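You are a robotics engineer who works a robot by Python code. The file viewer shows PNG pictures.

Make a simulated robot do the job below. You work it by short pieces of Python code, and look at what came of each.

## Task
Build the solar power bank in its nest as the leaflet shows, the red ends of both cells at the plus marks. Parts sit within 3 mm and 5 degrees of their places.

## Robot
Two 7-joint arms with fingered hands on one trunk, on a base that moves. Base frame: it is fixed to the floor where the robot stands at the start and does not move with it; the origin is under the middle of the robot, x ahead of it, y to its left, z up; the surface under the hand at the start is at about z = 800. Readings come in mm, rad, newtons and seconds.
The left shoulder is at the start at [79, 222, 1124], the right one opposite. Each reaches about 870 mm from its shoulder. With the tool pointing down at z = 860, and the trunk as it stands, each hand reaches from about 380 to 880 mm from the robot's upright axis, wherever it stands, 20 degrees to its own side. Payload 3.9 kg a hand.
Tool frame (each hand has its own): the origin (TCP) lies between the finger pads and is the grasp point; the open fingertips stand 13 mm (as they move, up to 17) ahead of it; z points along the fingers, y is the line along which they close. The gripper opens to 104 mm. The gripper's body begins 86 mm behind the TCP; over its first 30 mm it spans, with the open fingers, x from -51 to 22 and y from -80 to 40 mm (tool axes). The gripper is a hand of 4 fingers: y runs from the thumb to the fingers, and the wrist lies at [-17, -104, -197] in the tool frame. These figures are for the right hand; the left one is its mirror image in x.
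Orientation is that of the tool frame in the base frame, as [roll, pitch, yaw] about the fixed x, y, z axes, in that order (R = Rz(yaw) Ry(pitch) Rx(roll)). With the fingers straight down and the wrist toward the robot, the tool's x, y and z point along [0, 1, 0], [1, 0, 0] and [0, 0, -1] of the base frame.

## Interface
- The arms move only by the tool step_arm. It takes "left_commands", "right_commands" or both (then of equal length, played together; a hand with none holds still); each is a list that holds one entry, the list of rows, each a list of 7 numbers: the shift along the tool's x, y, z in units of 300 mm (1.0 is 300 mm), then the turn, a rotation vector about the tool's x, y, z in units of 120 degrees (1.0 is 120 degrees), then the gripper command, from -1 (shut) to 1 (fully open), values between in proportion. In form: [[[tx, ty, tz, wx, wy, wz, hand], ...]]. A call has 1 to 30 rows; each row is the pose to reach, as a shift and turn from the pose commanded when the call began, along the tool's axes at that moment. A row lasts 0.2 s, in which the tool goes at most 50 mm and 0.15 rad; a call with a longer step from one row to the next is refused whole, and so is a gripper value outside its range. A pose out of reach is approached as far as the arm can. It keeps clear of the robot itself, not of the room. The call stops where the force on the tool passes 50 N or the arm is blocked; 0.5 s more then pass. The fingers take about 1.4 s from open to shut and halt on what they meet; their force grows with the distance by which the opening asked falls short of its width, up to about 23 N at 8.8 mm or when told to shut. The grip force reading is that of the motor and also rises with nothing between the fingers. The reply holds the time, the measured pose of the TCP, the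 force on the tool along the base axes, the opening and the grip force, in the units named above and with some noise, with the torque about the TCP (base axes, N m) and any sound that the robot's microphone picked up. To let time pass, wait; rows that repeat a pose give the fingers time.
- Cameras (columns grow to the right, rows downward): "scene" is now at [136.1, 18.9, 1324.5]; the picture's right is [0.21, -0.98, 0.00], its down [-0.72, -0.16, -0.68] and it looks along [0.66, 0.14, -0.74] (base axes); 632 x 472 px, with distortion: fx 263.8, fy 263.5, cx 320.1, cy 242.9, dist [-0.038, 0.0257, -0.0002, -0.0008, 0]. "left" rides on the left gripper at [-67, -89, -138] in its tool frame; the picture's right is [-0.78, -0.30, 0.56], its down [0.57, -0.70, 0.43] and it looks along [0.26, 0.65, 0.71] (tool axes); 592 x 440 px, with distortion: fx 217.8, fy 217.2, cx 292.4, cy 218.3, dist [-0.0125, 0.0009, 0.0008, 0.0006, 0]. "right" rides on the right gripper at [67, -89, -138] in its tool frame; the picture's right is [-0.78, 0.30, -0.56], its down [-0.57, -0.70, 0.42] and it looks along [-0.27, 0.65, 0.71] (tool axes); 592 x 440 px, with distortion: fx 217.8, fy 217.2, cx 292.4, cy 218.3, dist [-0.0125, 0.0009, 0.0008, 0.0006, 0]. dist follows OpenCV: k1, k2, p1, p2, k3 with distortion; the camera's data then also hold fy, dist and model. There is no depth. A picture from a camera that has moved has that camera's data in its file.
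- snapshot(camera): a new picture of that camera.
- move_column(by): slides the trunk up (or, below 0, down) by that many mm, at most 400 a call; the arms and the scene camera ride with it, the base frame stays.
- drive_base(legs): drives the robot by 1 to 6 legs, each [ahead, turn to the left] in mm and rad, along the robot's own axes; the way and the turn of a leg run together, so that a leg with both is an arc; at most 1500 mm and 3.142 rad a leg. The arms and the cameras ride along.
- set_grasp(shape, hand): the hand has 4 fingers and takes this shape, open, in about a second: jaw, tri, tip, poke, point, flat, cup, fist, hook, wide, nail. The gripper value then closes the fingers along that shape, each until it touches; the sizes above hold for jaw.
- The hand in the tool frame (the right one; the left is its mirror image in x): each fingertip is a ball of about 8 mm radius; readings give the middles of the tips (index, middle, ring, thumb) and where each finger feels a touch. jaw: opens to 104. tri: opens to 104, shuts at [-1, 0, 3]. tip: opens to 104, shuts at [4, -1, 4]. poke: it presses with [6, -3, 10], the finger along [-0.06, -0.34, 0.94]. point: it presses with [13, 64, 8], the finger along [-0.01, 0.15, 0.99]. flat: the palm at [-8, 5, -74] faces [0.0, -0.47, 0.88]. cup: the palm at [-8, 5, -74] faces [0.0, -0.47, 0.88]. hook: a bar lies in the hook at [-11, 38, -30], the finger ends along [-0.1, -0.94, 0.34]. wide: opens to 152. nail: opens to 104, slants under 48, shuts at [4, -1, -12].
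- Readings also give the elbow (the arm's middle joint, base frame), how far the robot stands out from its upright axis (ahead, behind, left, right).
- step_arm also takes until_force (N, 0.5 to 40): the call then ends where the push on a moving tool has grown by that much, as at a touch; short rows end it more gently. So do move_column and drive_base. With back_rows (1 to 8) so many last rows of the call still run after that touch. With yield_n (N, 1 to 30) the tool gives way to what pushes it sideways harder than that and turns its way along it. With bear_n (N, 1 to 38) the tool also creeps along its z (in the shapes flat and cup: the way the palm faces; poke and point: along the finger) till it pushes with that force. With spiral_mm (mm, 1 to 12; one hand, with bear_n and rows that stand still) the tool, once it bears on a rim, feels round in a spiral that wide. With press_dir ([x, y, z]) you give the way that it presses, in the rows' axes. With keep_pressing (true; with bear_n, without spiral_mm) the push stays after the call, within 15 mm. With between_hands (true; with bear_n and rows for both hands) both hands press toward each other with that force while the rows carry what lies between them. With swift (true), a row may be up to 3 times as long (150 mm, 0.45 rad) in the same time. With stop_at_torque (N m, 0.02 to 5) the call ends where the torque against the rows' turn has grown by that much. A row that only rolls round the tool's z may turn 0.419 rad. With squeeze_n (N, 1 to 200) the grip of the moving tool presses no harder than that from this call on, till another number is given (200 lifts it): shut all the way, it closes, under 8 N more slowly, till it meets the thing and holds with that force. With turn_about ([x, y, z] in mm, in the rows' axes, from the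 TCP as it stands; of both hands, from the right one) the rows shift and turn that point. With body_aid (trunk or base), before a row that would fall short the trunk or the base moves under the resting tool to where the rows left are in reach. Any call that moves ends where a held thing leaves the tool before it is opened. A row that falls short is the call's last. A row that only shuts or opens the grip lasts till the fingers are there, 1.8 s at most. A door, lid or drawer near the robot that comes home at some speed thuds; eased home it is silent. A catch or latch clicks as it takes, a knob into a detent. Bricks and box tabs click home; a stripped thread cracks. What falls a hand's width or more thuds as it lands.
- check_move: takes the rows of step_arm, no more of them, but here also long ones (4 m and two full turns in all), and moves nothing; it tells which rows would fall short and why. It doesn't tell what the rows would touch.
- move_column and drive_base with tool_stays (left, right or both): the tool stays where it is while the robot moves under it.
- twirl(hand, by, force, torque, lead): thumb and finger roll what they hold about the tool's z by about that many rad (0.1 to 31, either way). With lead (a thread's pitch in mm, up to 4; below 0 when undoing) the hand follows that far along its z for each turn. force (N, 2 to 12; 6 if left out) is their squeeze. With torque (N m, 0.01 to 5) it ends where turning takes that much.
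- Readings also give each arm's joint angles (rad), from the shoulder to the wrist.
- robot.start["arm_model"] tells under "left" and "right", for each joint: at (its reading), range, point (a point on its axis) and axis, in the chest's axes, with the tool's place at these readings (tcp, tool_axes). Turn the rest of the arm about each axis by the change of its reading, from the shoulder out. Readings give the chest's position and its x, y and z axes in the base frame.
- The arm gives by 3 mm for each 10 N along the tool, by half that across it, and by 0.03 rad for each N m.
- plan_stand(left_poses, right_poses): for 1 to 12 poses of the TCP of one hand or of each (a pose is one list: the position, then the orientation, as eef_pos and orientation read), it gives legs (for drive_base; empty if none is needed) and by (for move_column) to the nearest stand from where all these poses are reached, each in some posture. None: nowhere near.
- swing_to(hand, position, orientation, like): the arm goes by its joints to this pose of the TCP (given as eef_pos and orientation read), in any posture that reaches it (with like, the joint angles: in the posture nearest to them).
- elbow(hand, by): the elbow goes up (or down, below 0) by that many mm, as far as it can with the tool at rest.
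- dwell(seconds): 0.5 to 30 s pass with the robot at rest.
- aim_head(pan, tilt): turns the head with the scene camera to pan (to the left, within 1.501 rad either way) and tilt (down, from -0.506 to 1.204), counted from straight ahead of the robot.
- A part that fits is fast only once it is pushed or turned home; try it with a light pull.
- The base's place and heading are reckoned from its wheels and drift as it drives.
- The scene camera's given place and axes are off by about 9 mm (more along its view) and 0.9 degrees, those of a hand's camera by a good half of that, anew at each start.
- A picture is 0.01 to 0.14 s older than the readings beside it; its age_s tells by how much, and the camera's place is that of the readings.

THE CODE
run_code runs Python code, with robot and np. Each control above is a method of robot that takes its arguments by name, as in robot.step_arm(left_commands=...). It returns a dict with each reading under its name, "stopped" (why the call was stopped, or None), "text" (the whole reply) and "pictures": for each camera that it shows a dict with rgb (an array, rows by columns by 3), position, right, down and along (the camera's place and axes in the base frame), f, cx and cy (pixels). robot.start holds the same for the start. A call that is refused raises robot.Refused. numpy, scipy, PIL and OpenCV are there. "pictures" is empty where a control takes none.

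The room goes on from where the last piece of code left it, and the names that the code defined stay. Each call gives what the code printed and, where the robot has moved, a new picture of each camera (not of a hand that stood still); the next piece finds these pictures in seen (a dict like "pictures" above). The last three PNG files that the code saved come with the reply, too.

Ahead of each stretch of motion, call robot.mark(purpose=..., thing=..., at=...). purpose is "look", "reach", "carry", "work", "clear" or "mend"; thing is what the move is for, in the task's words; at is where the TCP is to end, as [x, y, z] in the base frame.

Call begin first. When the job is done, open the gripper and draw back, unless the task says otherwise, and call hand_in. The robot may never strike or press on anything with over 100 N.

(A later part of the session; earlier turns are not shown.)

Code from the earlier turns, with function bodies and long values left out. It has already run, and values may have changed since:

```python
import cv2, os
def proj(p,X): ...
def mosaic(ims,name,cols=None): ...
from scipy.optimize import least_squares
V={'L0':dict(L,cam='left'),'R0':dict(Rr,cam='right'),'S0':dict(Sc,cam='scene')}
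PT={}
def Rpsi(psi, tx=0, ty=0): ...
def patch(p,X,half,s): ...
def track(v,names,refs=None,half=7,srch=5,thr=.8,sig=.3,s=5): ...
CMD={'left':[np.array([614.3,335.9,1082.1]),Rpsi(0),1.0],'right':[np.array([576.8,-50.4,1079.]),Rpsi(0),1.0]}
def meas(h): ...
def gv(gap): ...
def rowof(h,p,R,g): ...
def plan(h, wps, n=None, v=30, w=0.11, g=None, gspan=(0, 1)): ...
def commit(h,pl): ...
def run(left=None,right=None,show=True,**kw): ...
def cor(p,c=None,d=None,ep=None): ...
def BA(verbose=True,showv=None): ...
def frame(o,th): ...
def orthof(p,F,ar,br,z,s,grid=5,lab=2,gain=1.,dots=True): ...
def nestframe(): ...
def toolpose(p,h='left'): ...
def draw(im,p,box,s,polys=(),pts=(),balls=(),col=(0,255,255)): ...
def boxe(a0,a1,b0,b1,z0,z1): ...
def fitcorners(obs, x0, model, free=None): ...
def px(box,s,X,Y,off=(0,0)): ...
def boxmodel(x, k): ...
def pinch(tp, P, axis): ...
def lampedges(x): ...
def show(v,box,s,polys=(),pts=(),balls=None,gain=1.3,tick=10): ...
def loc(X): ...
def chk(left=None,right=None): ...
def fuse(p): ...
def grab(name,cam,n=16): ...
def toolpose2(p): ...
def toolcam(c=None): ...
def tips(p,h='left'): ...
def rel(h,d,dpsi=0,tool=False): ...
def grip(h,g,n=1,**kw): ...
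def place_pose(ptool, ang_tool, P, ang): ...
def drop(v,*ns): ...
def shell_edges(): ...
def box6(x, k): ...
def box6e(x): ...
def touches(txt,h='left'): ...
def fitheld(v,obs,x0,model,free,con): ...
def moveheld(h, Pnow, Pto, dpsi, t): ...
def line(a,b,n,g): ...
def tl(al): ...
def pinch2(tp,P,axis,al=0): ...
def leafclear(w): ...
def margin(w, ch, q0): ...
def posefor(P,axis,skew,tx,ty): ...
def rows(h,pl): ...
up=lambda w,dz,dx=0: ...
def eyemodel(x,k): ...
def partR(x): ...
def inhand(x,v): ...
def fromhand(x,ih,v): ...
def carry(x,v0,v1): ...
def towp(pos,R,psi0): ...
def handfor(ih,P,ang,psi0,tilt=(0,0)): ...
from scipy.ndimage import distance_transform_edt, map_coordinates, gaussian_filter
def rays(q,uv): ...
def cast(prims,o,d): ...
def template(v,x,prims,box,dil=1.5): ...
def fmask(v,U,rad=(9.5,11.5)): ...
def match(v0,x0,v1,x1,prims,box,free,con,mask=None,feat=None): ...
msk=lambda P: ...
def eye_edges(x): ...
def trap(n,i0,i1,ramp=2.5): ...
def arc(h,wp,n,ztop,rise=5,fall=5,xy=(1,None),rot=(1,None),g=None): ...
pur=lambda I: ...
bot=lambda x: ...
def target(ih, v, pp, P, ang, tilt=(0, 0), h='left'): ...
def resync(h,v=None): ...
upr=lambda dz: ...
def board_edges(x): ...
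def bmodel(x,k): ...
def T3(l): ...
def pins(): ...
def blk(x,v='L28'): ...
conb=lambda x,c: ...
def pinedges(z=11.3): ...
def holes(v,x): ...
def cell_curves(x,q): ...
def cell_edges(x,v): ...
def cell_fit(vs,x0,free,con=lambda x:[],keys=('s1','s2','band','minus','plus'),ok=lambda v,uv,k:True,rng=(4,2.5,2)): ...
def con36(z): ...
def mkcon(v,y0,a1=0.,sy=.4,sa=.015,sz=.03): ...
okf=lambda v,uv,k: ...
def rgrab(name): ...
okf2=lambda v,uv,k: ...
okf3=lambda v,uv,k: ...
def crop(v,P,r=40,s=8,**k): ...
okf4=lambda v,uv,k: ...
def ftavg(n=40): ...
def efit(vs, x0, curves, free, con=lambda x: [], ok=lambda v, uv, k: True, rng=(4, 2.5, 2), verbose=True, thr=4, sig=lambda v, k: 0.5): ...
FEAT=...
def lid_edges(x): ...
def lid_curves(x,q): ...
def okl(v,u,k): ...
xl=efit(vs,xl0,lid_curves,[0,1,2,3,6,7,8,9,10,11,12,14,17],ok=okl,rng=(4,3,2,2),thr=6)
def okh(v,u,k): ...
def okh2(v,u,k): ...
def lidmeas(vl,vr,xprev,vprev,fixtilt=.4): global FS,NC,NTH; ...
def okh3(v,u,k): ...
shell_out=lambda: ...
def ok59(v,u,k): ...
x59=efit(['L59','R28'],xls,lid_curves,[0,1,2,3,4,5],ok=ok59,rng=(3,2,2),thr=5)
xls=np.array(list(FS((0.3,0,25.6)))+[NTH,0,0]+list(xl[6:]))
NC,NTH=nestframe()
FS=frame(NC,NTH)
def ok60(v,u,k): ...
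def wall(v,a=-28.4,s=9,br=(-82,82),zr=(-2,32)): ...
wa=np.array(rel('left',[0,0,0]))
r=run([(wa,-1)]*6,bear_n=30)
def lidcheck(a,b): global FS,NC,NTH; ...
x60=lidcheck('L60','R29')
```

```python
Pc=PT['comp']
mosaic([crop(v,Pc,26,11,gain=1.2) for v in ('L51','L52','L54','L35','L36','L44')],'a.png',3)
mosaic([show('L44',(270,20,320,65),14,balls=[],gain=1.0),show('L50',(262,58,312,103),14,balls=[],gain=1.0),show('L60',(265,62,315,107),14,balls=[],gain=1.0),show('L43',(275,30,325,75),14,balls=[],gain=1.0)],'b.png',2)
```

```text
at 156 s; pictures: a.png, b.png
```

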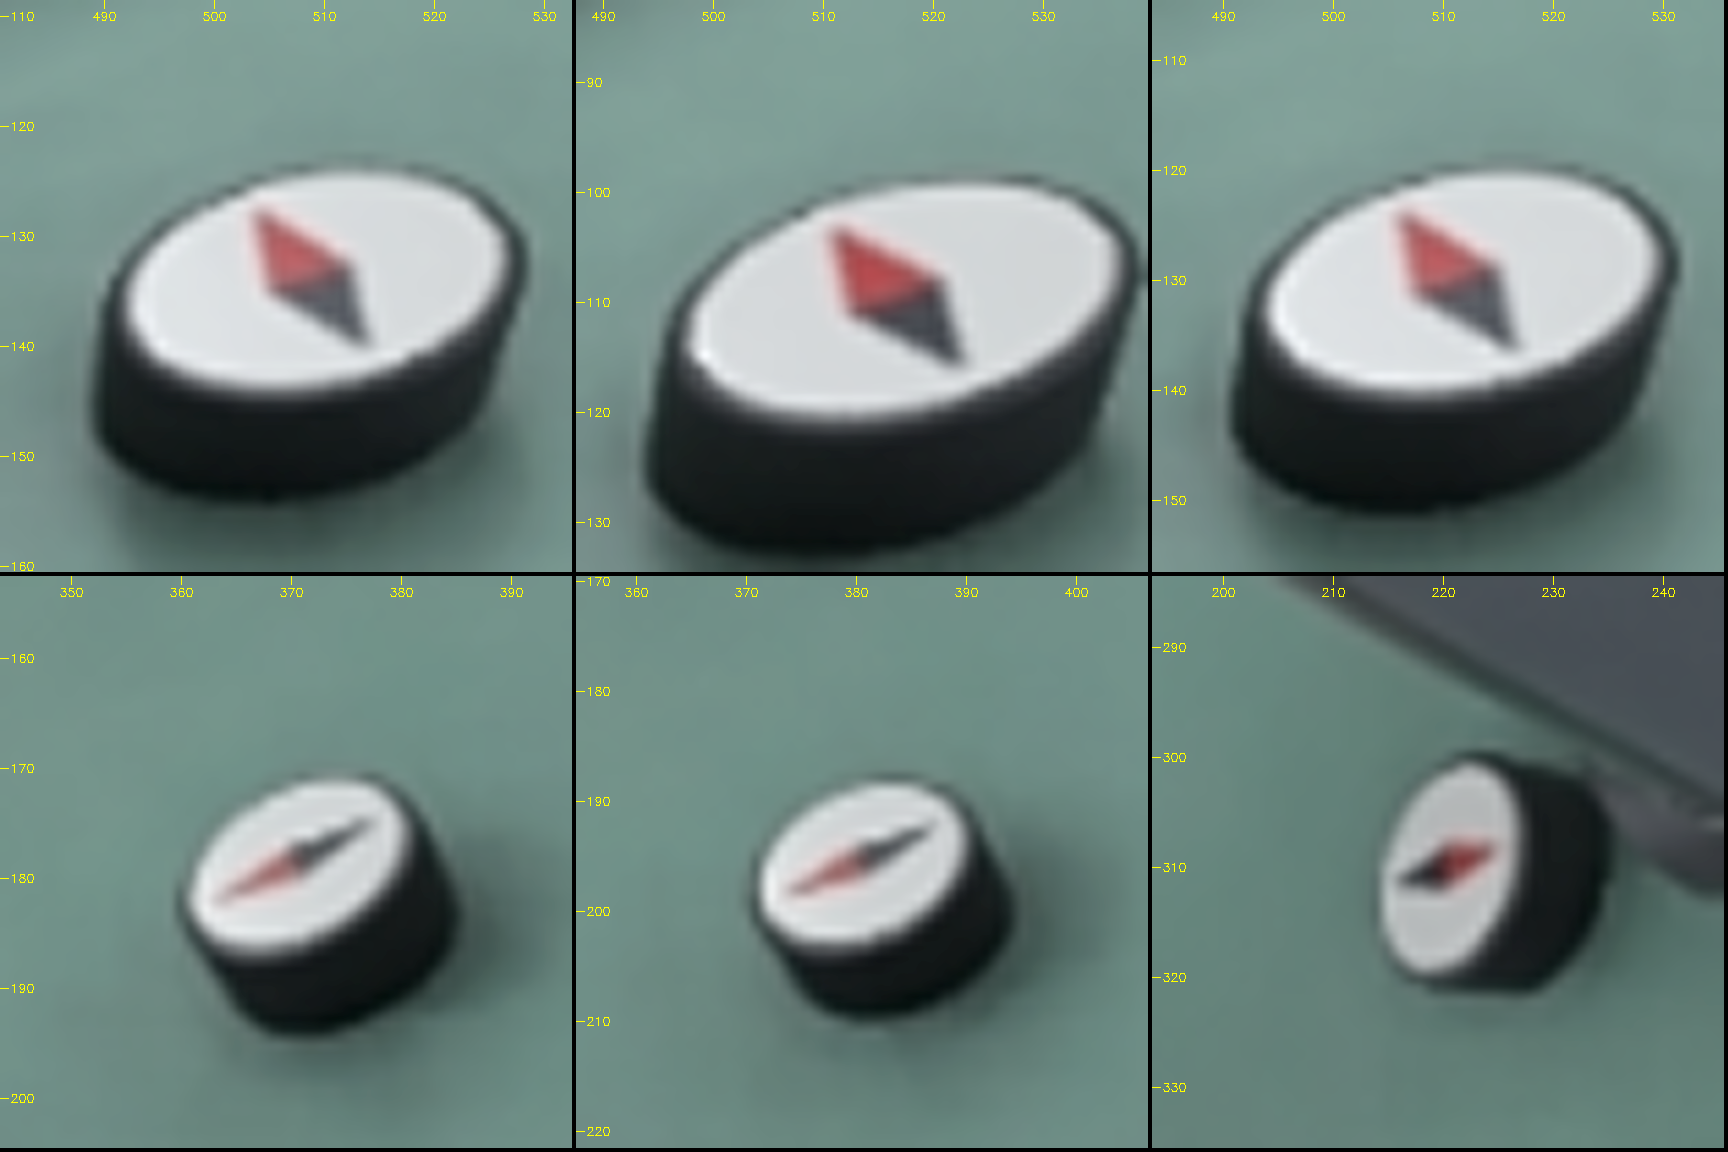

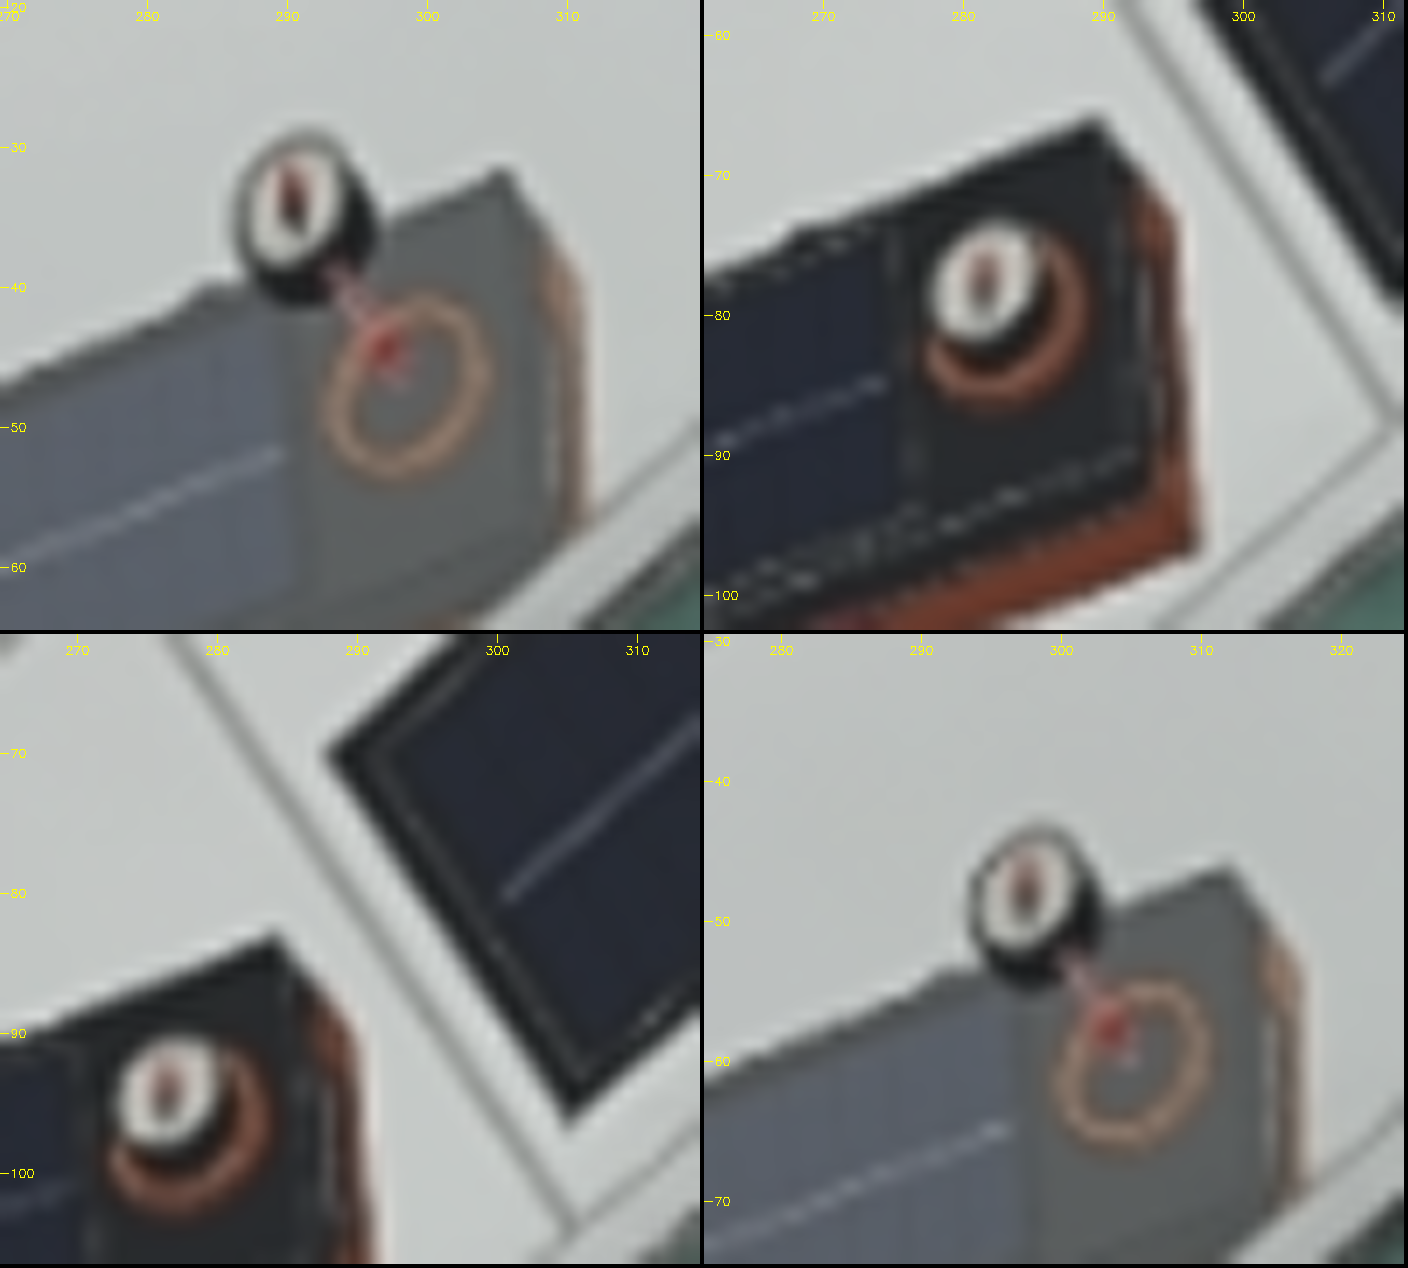

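```python
FEAT['G']=lambda I:I[...,1]; FEAT['dG']=lambda I:-I[...,1]
def comp_curves(x,q):
    Rp=partR(x); o=Rp.T@(q['position']-x[:3]); Rr,H,Rw,nl,nw=x[6:11]; C={}
    E=lambda a,b,z:np.stack(np.broadcast_arrays(a,b,z),-1).astype(float)
    an=np.linspace(0,2*np.pi,33)[:-1]; ring=lambda r,z,an:E(r*np.cos(an),r*np.sin(an),z)
    C['w']=(ring(Rw,0,an),ring(Rw-1,0,an),'G')
    ph=np.arctan2(o[1],o[0]); a2=ph+np.linspace(-1.35,1.35,15)
    C['bot']=(ring(Rr,-H,a2),ring(Rr-1,-H,a2),'dG')
    dl=np.arccos(Rr/np.hypot(o[0],o[1])); zz=np.linspace(-1.5,-H+1.5,5)
    for s,nm in((1,'s1'),(-1,'s2')): C[nm]=(ring(Rr,zz,ph+s*dl+0*zz),ring(Rr-1,zz,ph+s*dl+0*zz),'dG')
    u=np.linspace(.15,.7,6)
    for sa in(1,-1):
        for sb in(1,-1): C['n%d%d'%(sa,sb)]=(E(sa*nl*u,sb*nw*(1-u),0),E(sa*nl*u,0,0),'dG')
    return {k:(x[:3]+P@Rp.T,x[:3]+Pi@Rp.T,f) for k,(P,Pi,f) in C.items()}
def comp_edges(x):
    Rr,H,Rw,nl,nw=x[6:11]; an=np.linspace(0,2*np.pi,49)
    E=[np.c_[r*np.cos(an),r*np.sin(an),0*an+z] for r,z in((Rr,0),(Rr,-H))]+[[(nl,0,0),(0,nw,0),(-nl,0,0),(0,-nw,0),(nl,0,0),(nl+3,0,0)]]
    return [x[:3]+np.array(e,float)@partR(x).T for e in E]
xc0=np.array([528.5,391.4,809.7,-95,0,0,10,9.5,9,7.8,2.3])
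vs=['L51','L52','L54','L35','L36','L34','L33','L44']
xc=efit(vs,xc0,comp_curves,[0,1,2,3,6,7,8,9,10],rng=(3,2,1.5),thr=15,ok=lambda v,u,k: not(v=='L44' and k in('s1','s2','bot') and u[1]<312))
mosaic([crop(v,Pc,26,9,gain=1.2,polys=comp_edges(xc)) for v in ('L51','L52','L54','L35','L36','L44')],'a.png',3)
```

```text
efit [527.97, 391.55, 810.17, -104.83, 0.0, 0.0, 9.92, 10.1, 8.61, 8.47, 1.96] 
   L51.w:32/-0.2 L51.bot:15/0.1 L51.s1:5/-0.5 L51.s2:5/0.2 L51.n11:6/0.7 L51.n1-1:6/-0.6 L51.n-11:6/0.7 L51.n-1-1:6/-0.5 L52.w:30/0.1 L52.bot:13/-0.7 L52.s1:5/-1.1 L52.s2:5/0.9 L52.n11:6/0.8 L52.n1-1:6/0.5 L52.n-11:6/-0.2 L52.n-1-1:6/-0.5 L54.w:32/0.0 L54.bot:15/0.2 L54.s1:5/0.6 L54.s2:5/-0.4 L54.n11:6/-0.2 L54.n1-1:6/0.1 L54.n-11:6/0.2 L54.n-1-1:6/0.4 L35.w:32/0.0 L35.bot:15/-0.2 L35.s1:5/-0.2 L35.s2:5/0.0 L35.n11:6/-0.2 L35.n1-1:5/-0.1 L35.n-11:6/-0.3 L35.n-1-1:6/-0.2 L36.w:32/0.1 L36.bot:15/0.4 L36.s1:5/0.4 L36.s2:5/-0.3 L36.n11:6/0.4 L36.n1-1:6/-0.8 L36.n-11:6/0.4 L36.n-1-1:5/-0.6 L34.w:32/0.0 L34.bot:15/0.0 L34.s1:5/-0.0 L34.s2:5/-0.3 L34.n11:6/-0.1 L34.n1-1:6/-0.2 L34.n-11:6/-0.1 L34.n-1-1:6/-0.2 L33.w:32/0.0 L33.bot:15/-0.2 L33.s1:4/0.1 L33.s2:5/-0.5 L33.n11:6/-0.4 L33.n1-1:6/0.1 L33.n-11:6/-0.4 L33.n-1-1:6/0.2 L44.w:31/0.0 L44.bot:7/0.7 L44.s2:4/1.1 L44.n11:4/-1.4 L44.n1-1:6/1.1 L44.n-11:5/-1.0 L44.n-1-1:6/1.2
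at 156 s; pictures: a.png
```

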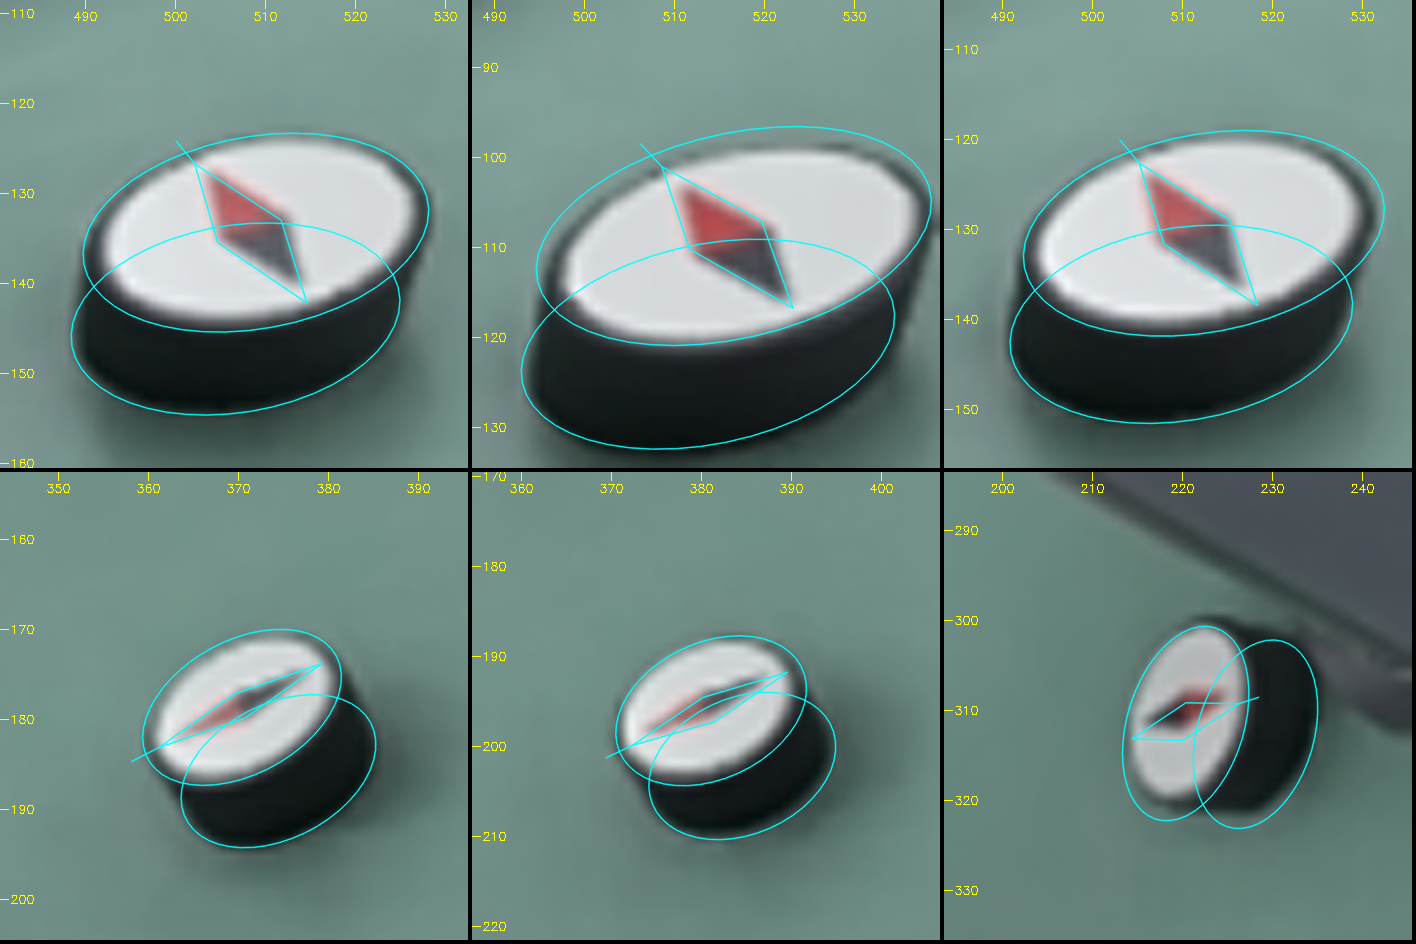

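```python
CMD['left'][0]=CMD['left'][0]-np.array([0,1.,10.])
psc=xc[3]
wc=np.array(list(np.array([xc[0],xc[1],813.])-Rpsi(psc)@np.array([1.2,.8,0]))+[psc,0,0]); print(wc)
robot.mark(purpose='reach',thing='compass',at=list(wc[:3]))
pl=arc('left',up(wc,22),19,868,rise=4,fall=7,xy=(2.5,18),rot=(2.5,18.5))
gs=np.clip((np.arange(19)-3)/6,0,1); pl=[(q+np.array([14*np.sin(np.pi*np.clip((q[1]-58)/333,0,1)),0,0,0,0,0]),-1+(gv(36)+1)*a) for (q,_),a in zip(pl,gs)]
print(np.round([p[0][:4] for p in pl]).tolist())
if chk(pl):
    r=run(pl)
    print(r['left_fingertips'],r['chest position'])
    resync('left')
    grab('L61','left'); grab('S13','scene'); grab('R30','right')
    track('R30',['pNL','pFR','pNR','pFL','sFR','sNR'],refs=['R3','R16']); BA(False); NC,NTH=nestframe(); FS=frame(NC,NTH)
    mosaic([show('L61',(250,200,370,320),7,polys=comp_edges(xc),tick=20),crop('R30',FS((0,0,22)),70,6,polys=lid_edges(x60),gain=1.7)],'a.png',2)
```

```text
[ 527.0130965   392.62868246  813.         -104.82808487    0.            0.        ]
max step mm 27 deg 7.6
[[540.0, 58.0, 843.0, -3.0], [540.0, 58.0, 854.0, -3.0], [540.0, 58.0, 864.0, -3.0], [541.0, 67.0, 868.0, -6.0], [543.0, 85.0, 868.0, -12.0], [545.0, 111.0, 868.0, -20.0], [547.0, 138.0, 868.0, -27.0], [548.0, 165.0, 868.0, -35.0], [548.0, 192.0, 868.0, -42.0], [548.0, 219.0, 868.0, -50.0], [547.0, 245.0, 868.0, -58.0], [544.0, 272.0, 868.0, -65.0], [541.0, 299.0, 866.0, -73.0], [538.0, 326.0, 860.0, -80.0], [534.0, 352.0, 854.0, -88.0], [530.0, 375.0, 849.0, -96.0], [528.0, 388.0, 843.0, -102.0], [527.0, 393.0, 837.0, -105.0], [527.0, 393.0, 835.0, -105.0]]
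['every row is in reach']
left t 160.1 pos [527.0, 393.9, 830.4] psi -104.7 z [ 0.002 -0.002 -1.   ] F [0.8, 0.2, 0.2] T [0.02, -0.01, 0.0] gap 33.8 gf 0.1 stop None
   | left joints allow a turn about the tool's z of: [1.92, -1.047]
   meas-cmd left [-0.   1.3 -4.6] [-0.12 -0.09  0.1 ] tips [-9.1, 25.0, 4.0] [0.3, -28.1, 2.7] q [1.353, 1.607, -1.864, 1.702, 2.506, -1.103, -1.955]
[[-9.1, 25.0, 4.0], [11.3, 26.2, 4.4], [30.8, -6.5, -53.8], [0.3, -28.1, 2.7]] [110.0, 0.2, 1181.6]
R30 pFR 1.00 (0.5 0.2); pNR 1.00 (0.0 0.3); sFR 0.99 (1.1 1.3); sNR 0.97 (1.2 0.7)
at 160 s; pictures: scene, left, a.png
```

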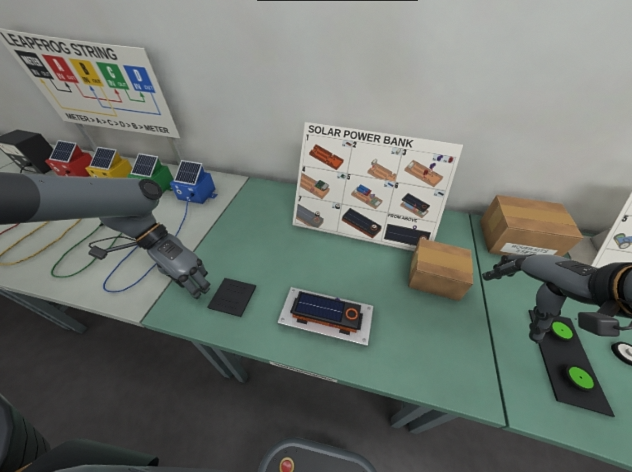

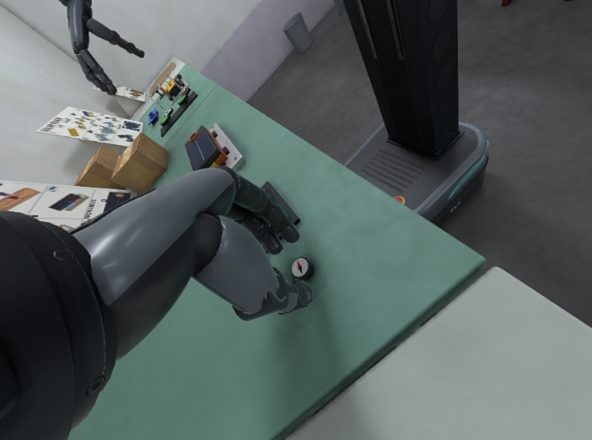

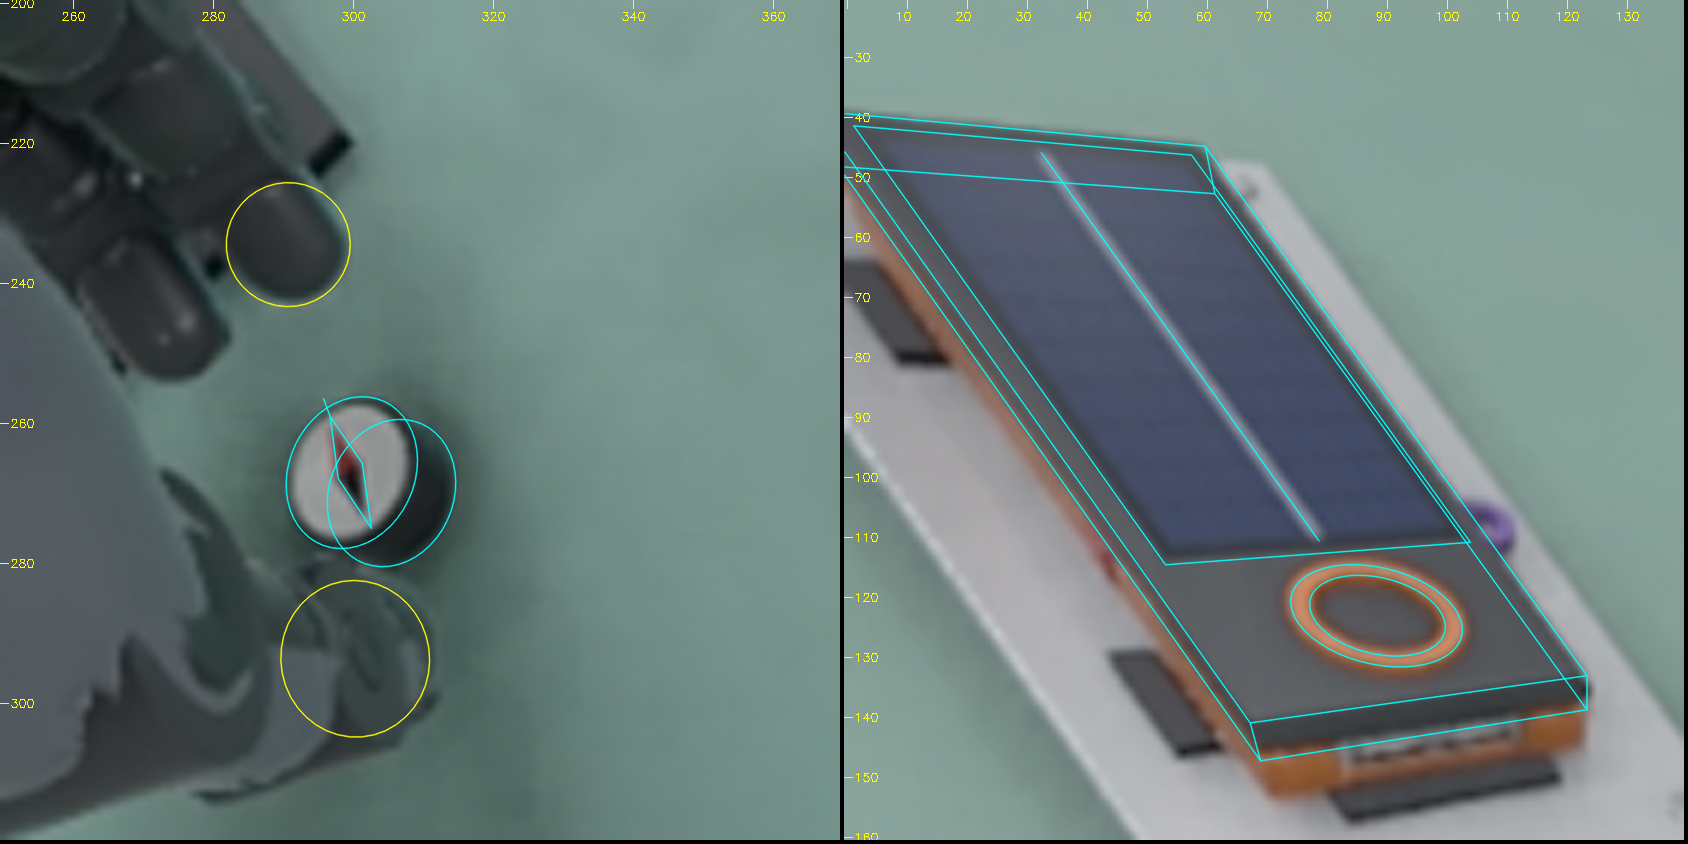

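```python
okR=lambda v,u,k:k in('ro','ri') or (k in('l+','l-') and u[1]>96) or (k=='a+' and 112<u[1]<130) or (k=='b+' and 40<u[0]<58)
for v in('R27','R28','R29','R30'):
    x=efit([v],x60,lid_curves,[2,4],ok=okR,rng=(3,2,2),thr=5,verbose=False); print(v,np.round(loc(x[:3]),2),np.round(x[3:6],2))
# differential: align on the shell/nest, then measure the ring's shift
def shift(a,b,box):
    f=lambda v:cv2.GaussianBlur(V[v]['rgb'].astype(np.float32).mean(-1),(0,0),.8)
    A,B=f(a),f(b); x0,y0,x1,y1=box; Y,X=np.mgrid[y0:y1,x0:x1]
    def res(p):
        e=map_coordinates(B,[Y+p[1],X+p[0]],order=3)*p[2]+p[3]-A[y0:y1,x0:x1]; return e.ravel()
    return np.round(least_squares(res,[0.1,0.1,1,0]).x[:2],2)
for v in('R27','R28','R29'):
    print(v,'block',shift('R30',v,(78,150,124,160)),'blockN',shift('R30',v,(42,127,54,147)),'ring',shift('R30',v,(70,114,106,136)),'far end',shift('R30',v,(44,41,59,49)),'blockNL',shift('R30',v,(3,72,12,84)))
x61=efit(['L61'],xc,comp_curves,[0,1,3],rng=(3,2,1.5),thr=15,ok=lambda v,u,k:k[0] in 'wn')
t,R=toolpose2(V['L61']); print(t,towp(t,R,-105),CMD['left'][0])
```

```text
R27 [ 0.47 -1.06 28.59] [-2.75  0.13 -0.02]
R28 [ 0.47 -1.06 27.38] [-2.75  0.17 -0.02]
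R29 [ 0.47 -1.06 27.31] [-2.75  0.14 -0.02]
R30 [ 0.47 -1.06 27.76] [-2.75  0.14 -0.02]
R27 block [0.08 0.01] blockN [0.09 0.09] ring [ 0.   -0.58] far end [ 0.08 -0.47] blockNL [0.11 0.1 ]
R28 block [0.41 0.19] blockN [ 0.37 -0.12] ring [1.31 0.38] far end [-0.04  0.43] blockNL [0.95 0.04]
R29 block [2.25 0.28] blockN [ 0.51 -0.16] ring [2.78 0.8 ] far end [0.01 0.98] blockNL [0.1  0.04]
efit [528.17, 391.34, 810.17, -105.37, 0.0, 0.0, 9.92, 10.1, 8.61, 8.47, 1.96] 
   L61.w:32/0.1 L61.n11:6/-0.1 L61.n1-1:6/-0.0 L61.n-11:6/0.0 L61.n-1-1:6/0.0
[527.46825952 393.49684364 830.71425169] [ 527.46825952  393.49684364  830.71425169 -104.75975197   -0.06488471    0.08656898] [527.  393.9 830.4]
at 160 s; pictures: none, as the robot has not moved
```

```python
c=np.array(rel('left',[0,0,0]))
w=c.copy(); w[:2]+=x61[:2]-Rpsi(c[3])[:2,:2]@np.array([1.1,.3])-t[:2]; w[2]=816.5-(t[2]-c[2]); print(w)
g=CMD['left'][2]
pl=[(c+(w-c)*np.array([f1,f1,f2,f1,1,1]),g) for f1,f2 in((.6,.25),(1,.65),(1,1))]+line(w,up(w,-6),5,g)
r=run(pl,until_force=1.8)
print(r['left_fingertips'])
grab('L62','left'); t,R=toolpose2(V['L62']); print(t)
x62=efit(['L62'],x61,comp_curves,[0,1,3],rng=(3,2,1.5),thr=15,ok=lambda v,u,k:k[0] in 'wn'); ih=inhand(x62,'L62')[0]; print(np.round(ih,2))
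if t[2]<814 and abs(ih[0]-1.1)<1.6 and abs(ih[1])<2.5:
    resync('left'); c=np.array(rel('left',[0,0,0]))
    r=run([(c,-1),(c,-1)],squeeze_n=7); print(r['left_fingertips'])
    grab('L63','left')
    x63=efit(['L63'],x62,comp_curves,[0,1,3],rng=(3,2,1.5),thr=15,ok=lambda v,u,k:k[0] in 'wn'); print(np.round(inhand(x63,'L63')[0],2))
    mosaic([show('L62',(260,220,330,300),11,polys=comp_edges(x62)),show('L63',(260,220,330,300),11,polys=comp_edges(x63))],'a.png',2)
else: mosaic([show('L62',(260,220,330,300),11,polys=comp_edges(x62))],'a.png',2)
```

```text
[ 526.7114812   392.31681834  816.18574831 -104.72510659   -0.09125221    0.11459161]
left t 162.4 pos [527.7, 392.6, 813.8] psi -104.7 z [ 0.001  0.001 -1.   ] F [-1.1, -0.2, 0.7] T [0.01, 0.02, -0.01] gap 34.2 gf 0.0 stop stopped in row 8 (left hand): the force on the tool changed by as much as was asked; the commanded pose now lies on the row's line, as far along as the tool got
   | left_touch: [-, -, -, [-3.2, -31.6, 13.2]] | left joints allow a turn about the tool's z of: [1.92, -1.047] | stopped in row 8 (left hand): the force on the tool changed by as much as was asked; the commanded pose now lies on the row's line, as far along as the tool got
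   meas-cmd left [0. 0. 0.] [0.19 0.01 0.  ] tips [-9.1, 25.0, 4.0] [0.3, -28.1, 2.7] q [1.312, 1.573, -1.859, 1.677, 2.51, -1.073, -1.974]
[[-9.1, 25.0, 4.0], [11.3, 26.2, 4.4], [30.8, -6.5, -53.8], [0.3, -28.1, 2.7]]
[527.3721236  392.49297025 814.10892206]
efit [528.86, 390.68, 810.17, -105.3, 0.0, 0.0, 9.92, 10.1, 8.61, 8.47, 1.96] 
   L62.w:32/-0.1 L62.n11:6/-0.1 L62.n1-1:6/-0.1 L62.n-11:6/-0.1 L62.n-1-1:6/0.0
[1.89 1.38 3.94]
at 162 s; pictures: scene, left, a.png
```

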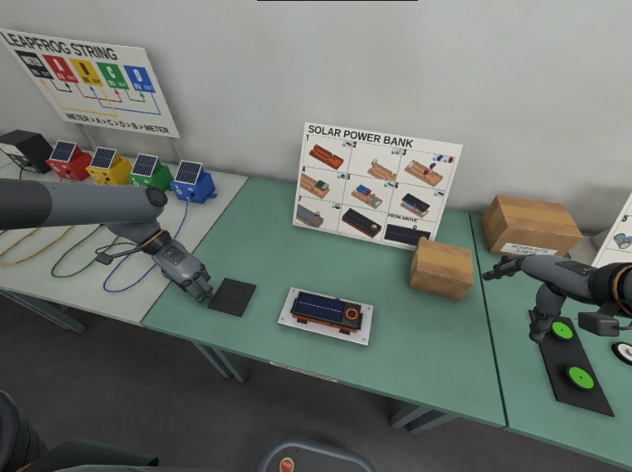

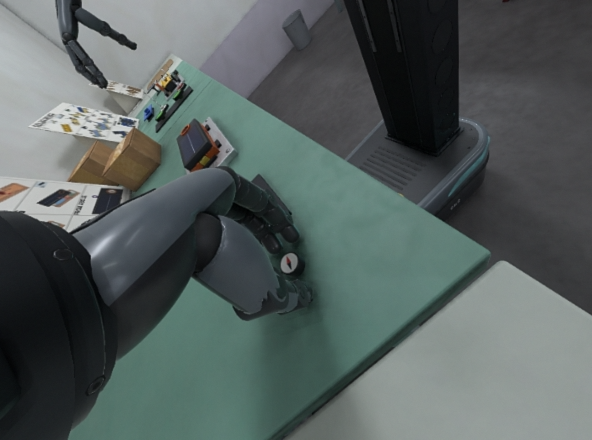

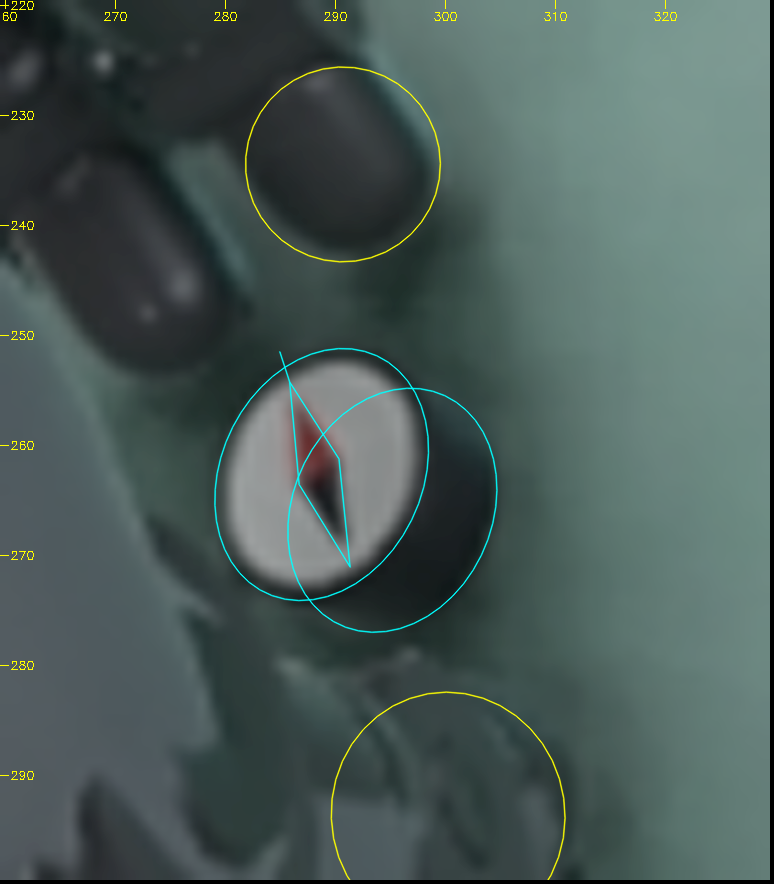

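```python
resync('left'); c=np.array(rel('left',[0,0,0]))
r=run([(c,-1),(c,-1)],squeeze_n=7); print(r['left_fingertips'])
grab('L63','left')
x62[2]=toolpose2(V['L62'])[0][2]-3.15
okc=lambda v,u,k:k[0] in 'wn'
x63=efit(['L63'],x62,comp_curves,[0,1,3],rng=(3,2,1.5),thr=15,ok=okc); print(np.round(inhand(x63,'L63')[0],2))
tch=r.get('left_touch')
if not r['stopped'] and tch and all(tch[i] is not None for i in(0,1,3)):
    robot.mark(purpose='carry',thing='compass',at=list(FS((0.4,-57.4,42))))
    r=run([(up(c,d),-1) for d in (1.5,5,11,18)]); print(r['left_fingertips'])
    grab('L64','left'); x64=carry(x63,'L63','L64')
    mosaic([show('L63',(260,220,330,300),11,polys=comp_edges(x63)),show('L64',(260,220,330,300),11,polys=comp_edges(x64))],'a.png',2)
else: mosaic([show('L63',(260,220,330,300),11,polys=comp_edges(x63))],'a.png',2)
```

```text
left t 164.3 pos [527.6, 392.6, 814.0] psi -104.7 z [ 0.001  0.001 -1.   ] F [0.3, 1.0, 1.1] T [0.02, 0.0, 0.0] gap 10.6 gf 7.0 stop None
   | left_mean force: [-0.02, 0.42, 1.81] | left_touch: [[-3.7, 9.4, 3.7], [6.8, 8.7, 3.8], -, [0.5, -10.6, 5.2]] | right_mean force: [0.09, 0.0, -0.04] | left joints allow a turn about the tool's z of: [1.92, -1.047]
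   meas-cmd left [-0.1  0.   0.2] [-0. -0. -0.] tips [-7.7, 12.5, 3.7] [1.9, -15.0, 2.6] q [1.312, 1.574, -1.859, 1.677, 2.51, -1.073, -1.974]
[[-7.7, 12.5, 3.7], [11.1, 12.6, 3.2], [29.9, -7.1, -59.7], [1.9, -15.0, 2.6]]
efit [528.98, 390.81, 810.96, -109.42, 0.0, 0.0, 9.92, 10.1, 8.61, 8.47, 1.96] 
   L63.w:24/0.1 L63.n11:6/-0.1 L63.n1-1:6/0.0 L63.n-11:4/-0.2 L63.n-1-1:3/0.1
[2.06 1.18 3.3 ]
left t 165.6 pos [526.3, 393.7, 831.1] psi -104.7 z [ 0.001  0.    -1.   ] F [-0.7, 0.5, 0.8] T [-0.03, -0.02, 0.0] gap 10.6 gf 7.1 stop None
   | left_touch: [[-3.4, 8.4, 4.1], [7.1, 8.8, 4.3], -, [1.0, -8.2, 2.9]] | left joints allow a turn about the tool's z of: [1.92, -1.047]
   meas-cmd left [-1.4  1.1 -0.7] [-0.06  0.01 -0.  ] tips [-7.7, 12.5, 3.7] [0.2, -14.4, 2.9] q [1.337, 1.614, -1.845, 1.71, 2.496, -1.103, -1.944]
[[-7.7, 12.5, 3.7], [11.1, 12.6, 3.2], [30.2, -5.3, -63.6], [0.2, -14.4, 2.9]]
at 166 s; pictures: scene, left, a.png
```

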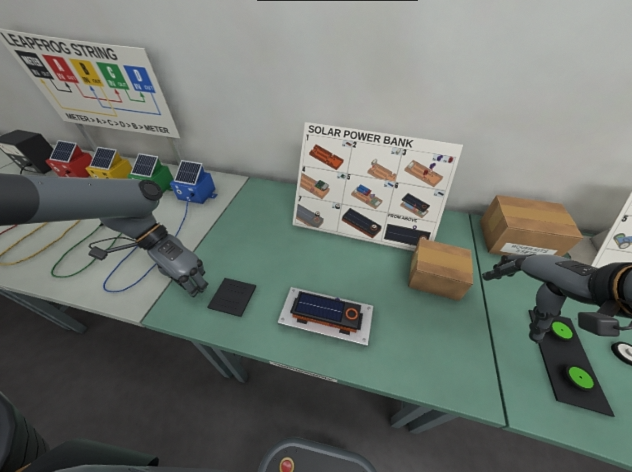

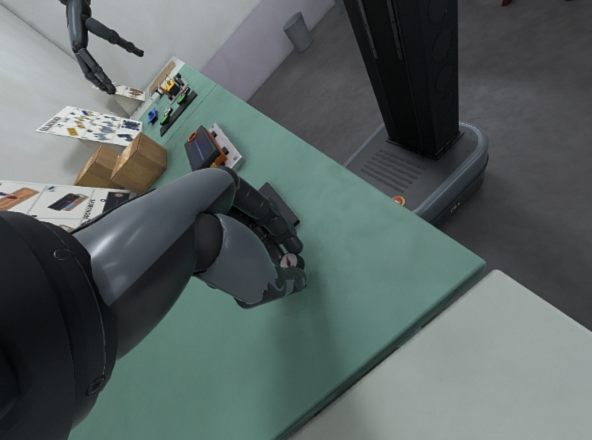

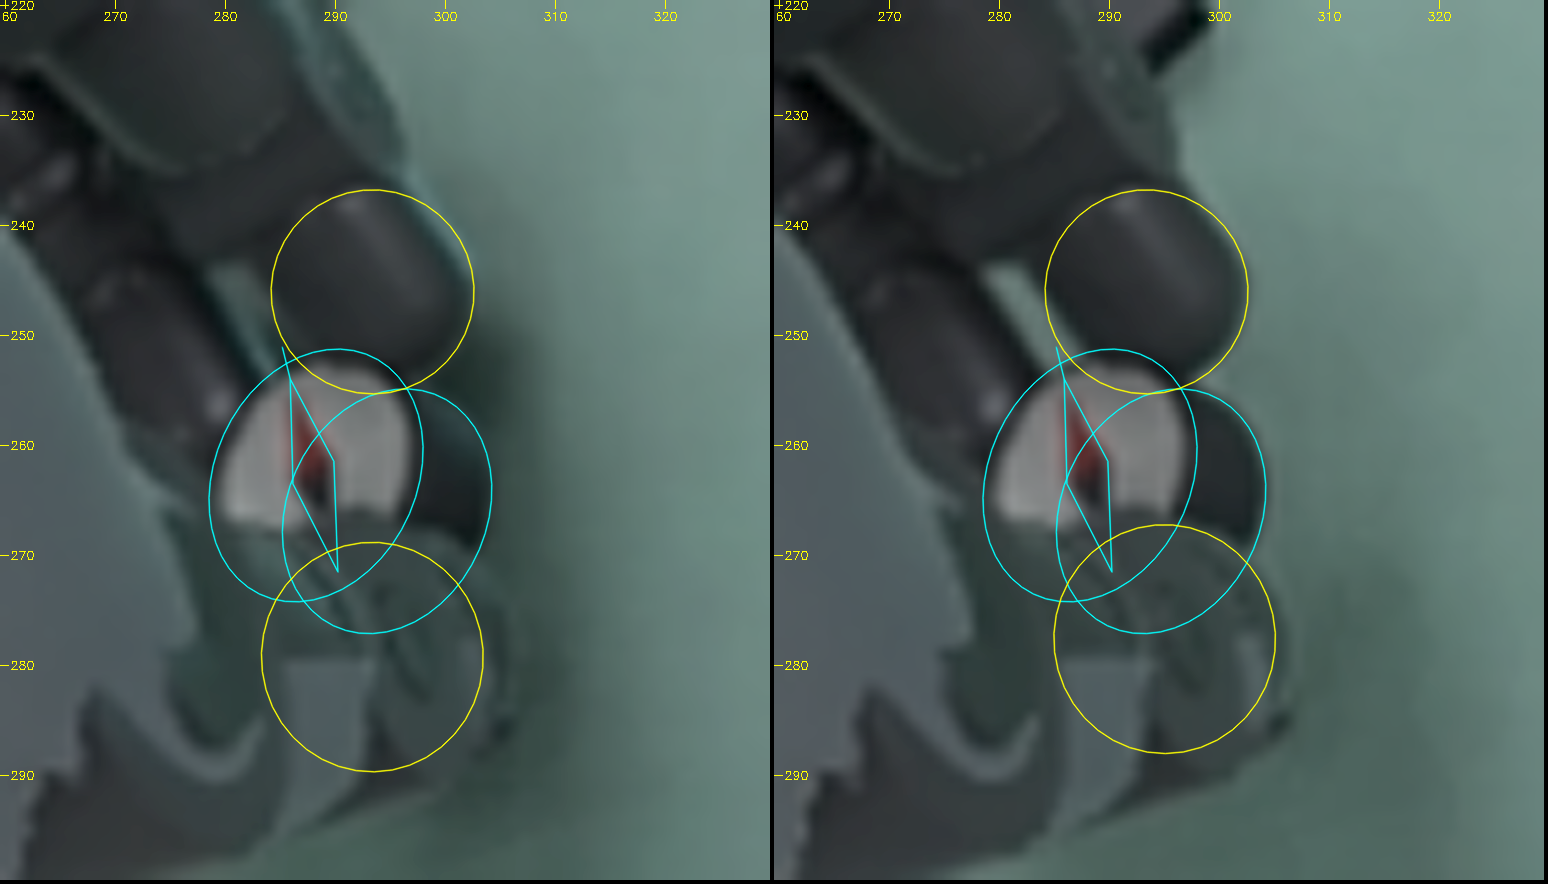

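```python
def needle(v,x,amin=-3.0):
    # fit the needle's direction by rendering it over the white face
    q=cor(V[v]); g=np.arange(-7.5,7.51,.25); A,B=np.meshgrid(g,g,indexing='ij'); Rp=partR(x)
    uv=proj(q,x[:3]+np.stack([A,B,0*A],-1)@Rp.T); I=V[v]['rgb'].astype(float)[...,1]; S=map_coordinates(I,[uv[...,1],uv[...,0]],order=3)
    m=(A>amin)&(np.hypot(A,B)<7.2)&(abs(B)<5)
    def mod(p):
        c_,s_=np.cos(np.radians(p[0])),np.sin(np.radians(p[0])); a=(A-p[1])*c_+(B-p[2])*s_; b=-(A-p[1])*s_+(B-p[2])*c_
        d=(1-abs(a)/7.7-abs(b)/2.0)*2.0; N=np.clip(d/.3+.5,0,1); N=N*np.where(a>0,p[3],p[4])
        return (p[5]+p[7]*A+p[8]*B)*(1-gaussian_filter(N,abs(p[6])/.25))
    s=least_squares(lambda p:(mod(p)-S)[m],[0,0,0,.7,.85,S[m].max(),.6,0,0],diff_step=None,x_scale=[1,.1,.1,.05,.05,5,.1,.2,.2])
    return x[3]+s.x[0],np.round(s.x[1:3],2),round(float(np.sqrt(np.mean(s.fun**2))),1)
x62b=efit(['L62'],x62,comp_curves,[0,1,3],rng=(3,2,1.5),thr=15,ok=okc,verbose=False)
print('L61',needle('L61',x61,-8),needle('L61',x61,-2.5)); print('L62',needle('L62',x62b,-8),needle('L62',x62b,-2.5)); print('L63',needle('L63',x63,-2.5)); print('L64',needle('L64',x64,-2.5))
```

```text
L61 (np.float64(-104.7551657681991), array([0.33, 0.03]), 3.9) (np.float64(-104.38650882194378), array([-0.08,  0.01]), 3.5)
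L62 (np.float64(-104.54562713112388), array([0.17, 0.04]), 3.2) (np.float64(-105.17932608280822), array([0.1 , 0.06]), 2.9)
L63 (np.float64(-107.50763808441435), array([-0.14,  0.  ]), 3.8)
L64 (np.float64(-106.72949450998286), array([-0.24, -0.1 ]), 4.0)
at 166 s; pictures: none, as the robot has not moved
```

```python
x64[3]=-107.1
ihp=inhand(x64,'L64'); print(np.round(ihp[0],2))
resync('left')
ringP=x60[:3]+partR(x60)@np.array([0,x60[8],0]); print(np.round(loc(ringP),2))
psp=-0.15
wh=np.array(list(FS((0.45,-57.5,47))-Rpsi(psp)@ihp[0])+[psp,0,0]); print(wh)
pl=arc('left',wh,22,876,rise=5,fall=5,xy=(1,20.5),rot=(1,20))
pl=[(q+np.array([16*np.sin(np.pi*np.clip((q[1]-wh[1])/(393-wh[1]),0,1)),0,0,0,0,0]),g) for q,g in pl]
print(np.round([p[0][:4] for p in pl]).tolist())
if chk(pl):
    r=run(pl)
    print(r['left_fingertips'],r['chest position'])
    grab('L65','left'); grab('R31','right')
    track('L65',['pNL','pFR','pNR','pFL','sFR','sNR'],refs=['L6','L7','L9','L37','L39','L42'])
    track('R31',['pNL','pFR','pNR','pFL','sFR','sNR'],refs=['R3','R16']); BA(False); NC,NTH=nestframe(); FS=frame(NC,NTH)
    x65=carry(x64,'L64','L65'); print(np.round(loc(x65[:3]),2),x65[3:6])
    mosaic([show('L65',(255,215,355,315),9,polys=comp_edges(x65)+lid_edges(x60),tick=20),crop('R31',FS((0,-57,40)),40,11,polys=comp_edges(x65)+lid_edges(x60),gain=1.7)],'a.png',2)
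```

```text
[2.06 1.18 3.3 ]
[  0.3  -57.59  27.  ]
[537.49615369  -2.70858354 860.54404168  -0.15         0.           0.        ]
max step mm 24 deg 6.3
[[526.0, 394.0, 835.0, -105.0], [527.0, 390.0, 847.0, -103.0], [529.0, 378.0, 860.0, -100.0], [532.0, 358.0, 872.0, -93.0], [535.0, 334.0, 876.0, -87.0], [539.0, 310.0, 876.0, -81.0], [541.0, 286.0, 876.0, -74.0], [544.0, 262.0, 876.0, -68.0], [546.0, 238.0, 876.0, -62.0], [547.0, 214.0, 876.0, -56.0], [548.0, 189.0, 876.0, -49.0], [548.0, 165.0, 876.0, -43.0], [548.0, 141.0, 876.0, -37.0], [547.0, 117.0, 876.0, -30.0], [546.0, 93.0, 876.0, -24.0], [544.0, 69.0, 876.0, -18.0], [542.0, 45.0, 876.0, -11.0], [540.0, 21.0, 875.0, -5.0], [538.0, 5.0, 870.0, -1.0], [537.0, -3.0, 866.0, -0.0], [537.0, -3.0, 862.0, -0.0], [537.0, -3.0, 861.0, -0.0]]
['every row is in reach']
left t 170.3 pos [537.3, -4.7, 859.1] psi -0.2 z [ 0.002  0.004 -1.   ] F [-0.5, 0.3, 0.1] T [-0.01, 0.01, 0.03] gap 10.7 gf 7.0 stop None
   | left_touch: [[-4.3, 8.8, 4.4], [8.2, 8.8, 4.1], -, [1.1, -8.1, 3.3]] | left joints allow a turn about the tool's z of: [1.396, -1.047]
   meas-cmd left [-0.2 -2.  -1.4] [ 0.23 -0.09 -0.01] tips [-7.7, 12.5, 3.7] [-0.2, -13.4, 2.9] q [1.15, 0.784, -1.648, 2.295, 0.412, -1.524, 1.913]
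[[-7.7, 12.5, 3.7], [11.1, 12.6, 3.2], [30.2, -5.3, -63.6], [-0.2, -13.4, 2.9]] [109.0, 0.6, 1181.0]
L65 pNL 0.99 (-1.1 0.7); pFR 0.99 (-0.8 0.3); sFR 0.91 (-0.8 0.0)
R31 pFR 1.00 (0.4 -0.2); pNR 0.99 (-0.2 -0.5); sFR 0.92 (0.3 1.2); sNR 0.86 (1.1 0.2)
[  0.94 -59.3   45.73] [-2.50667478  0.14612067 -0.19044314]
at 170 s; pictures: scene, left, a.png
```

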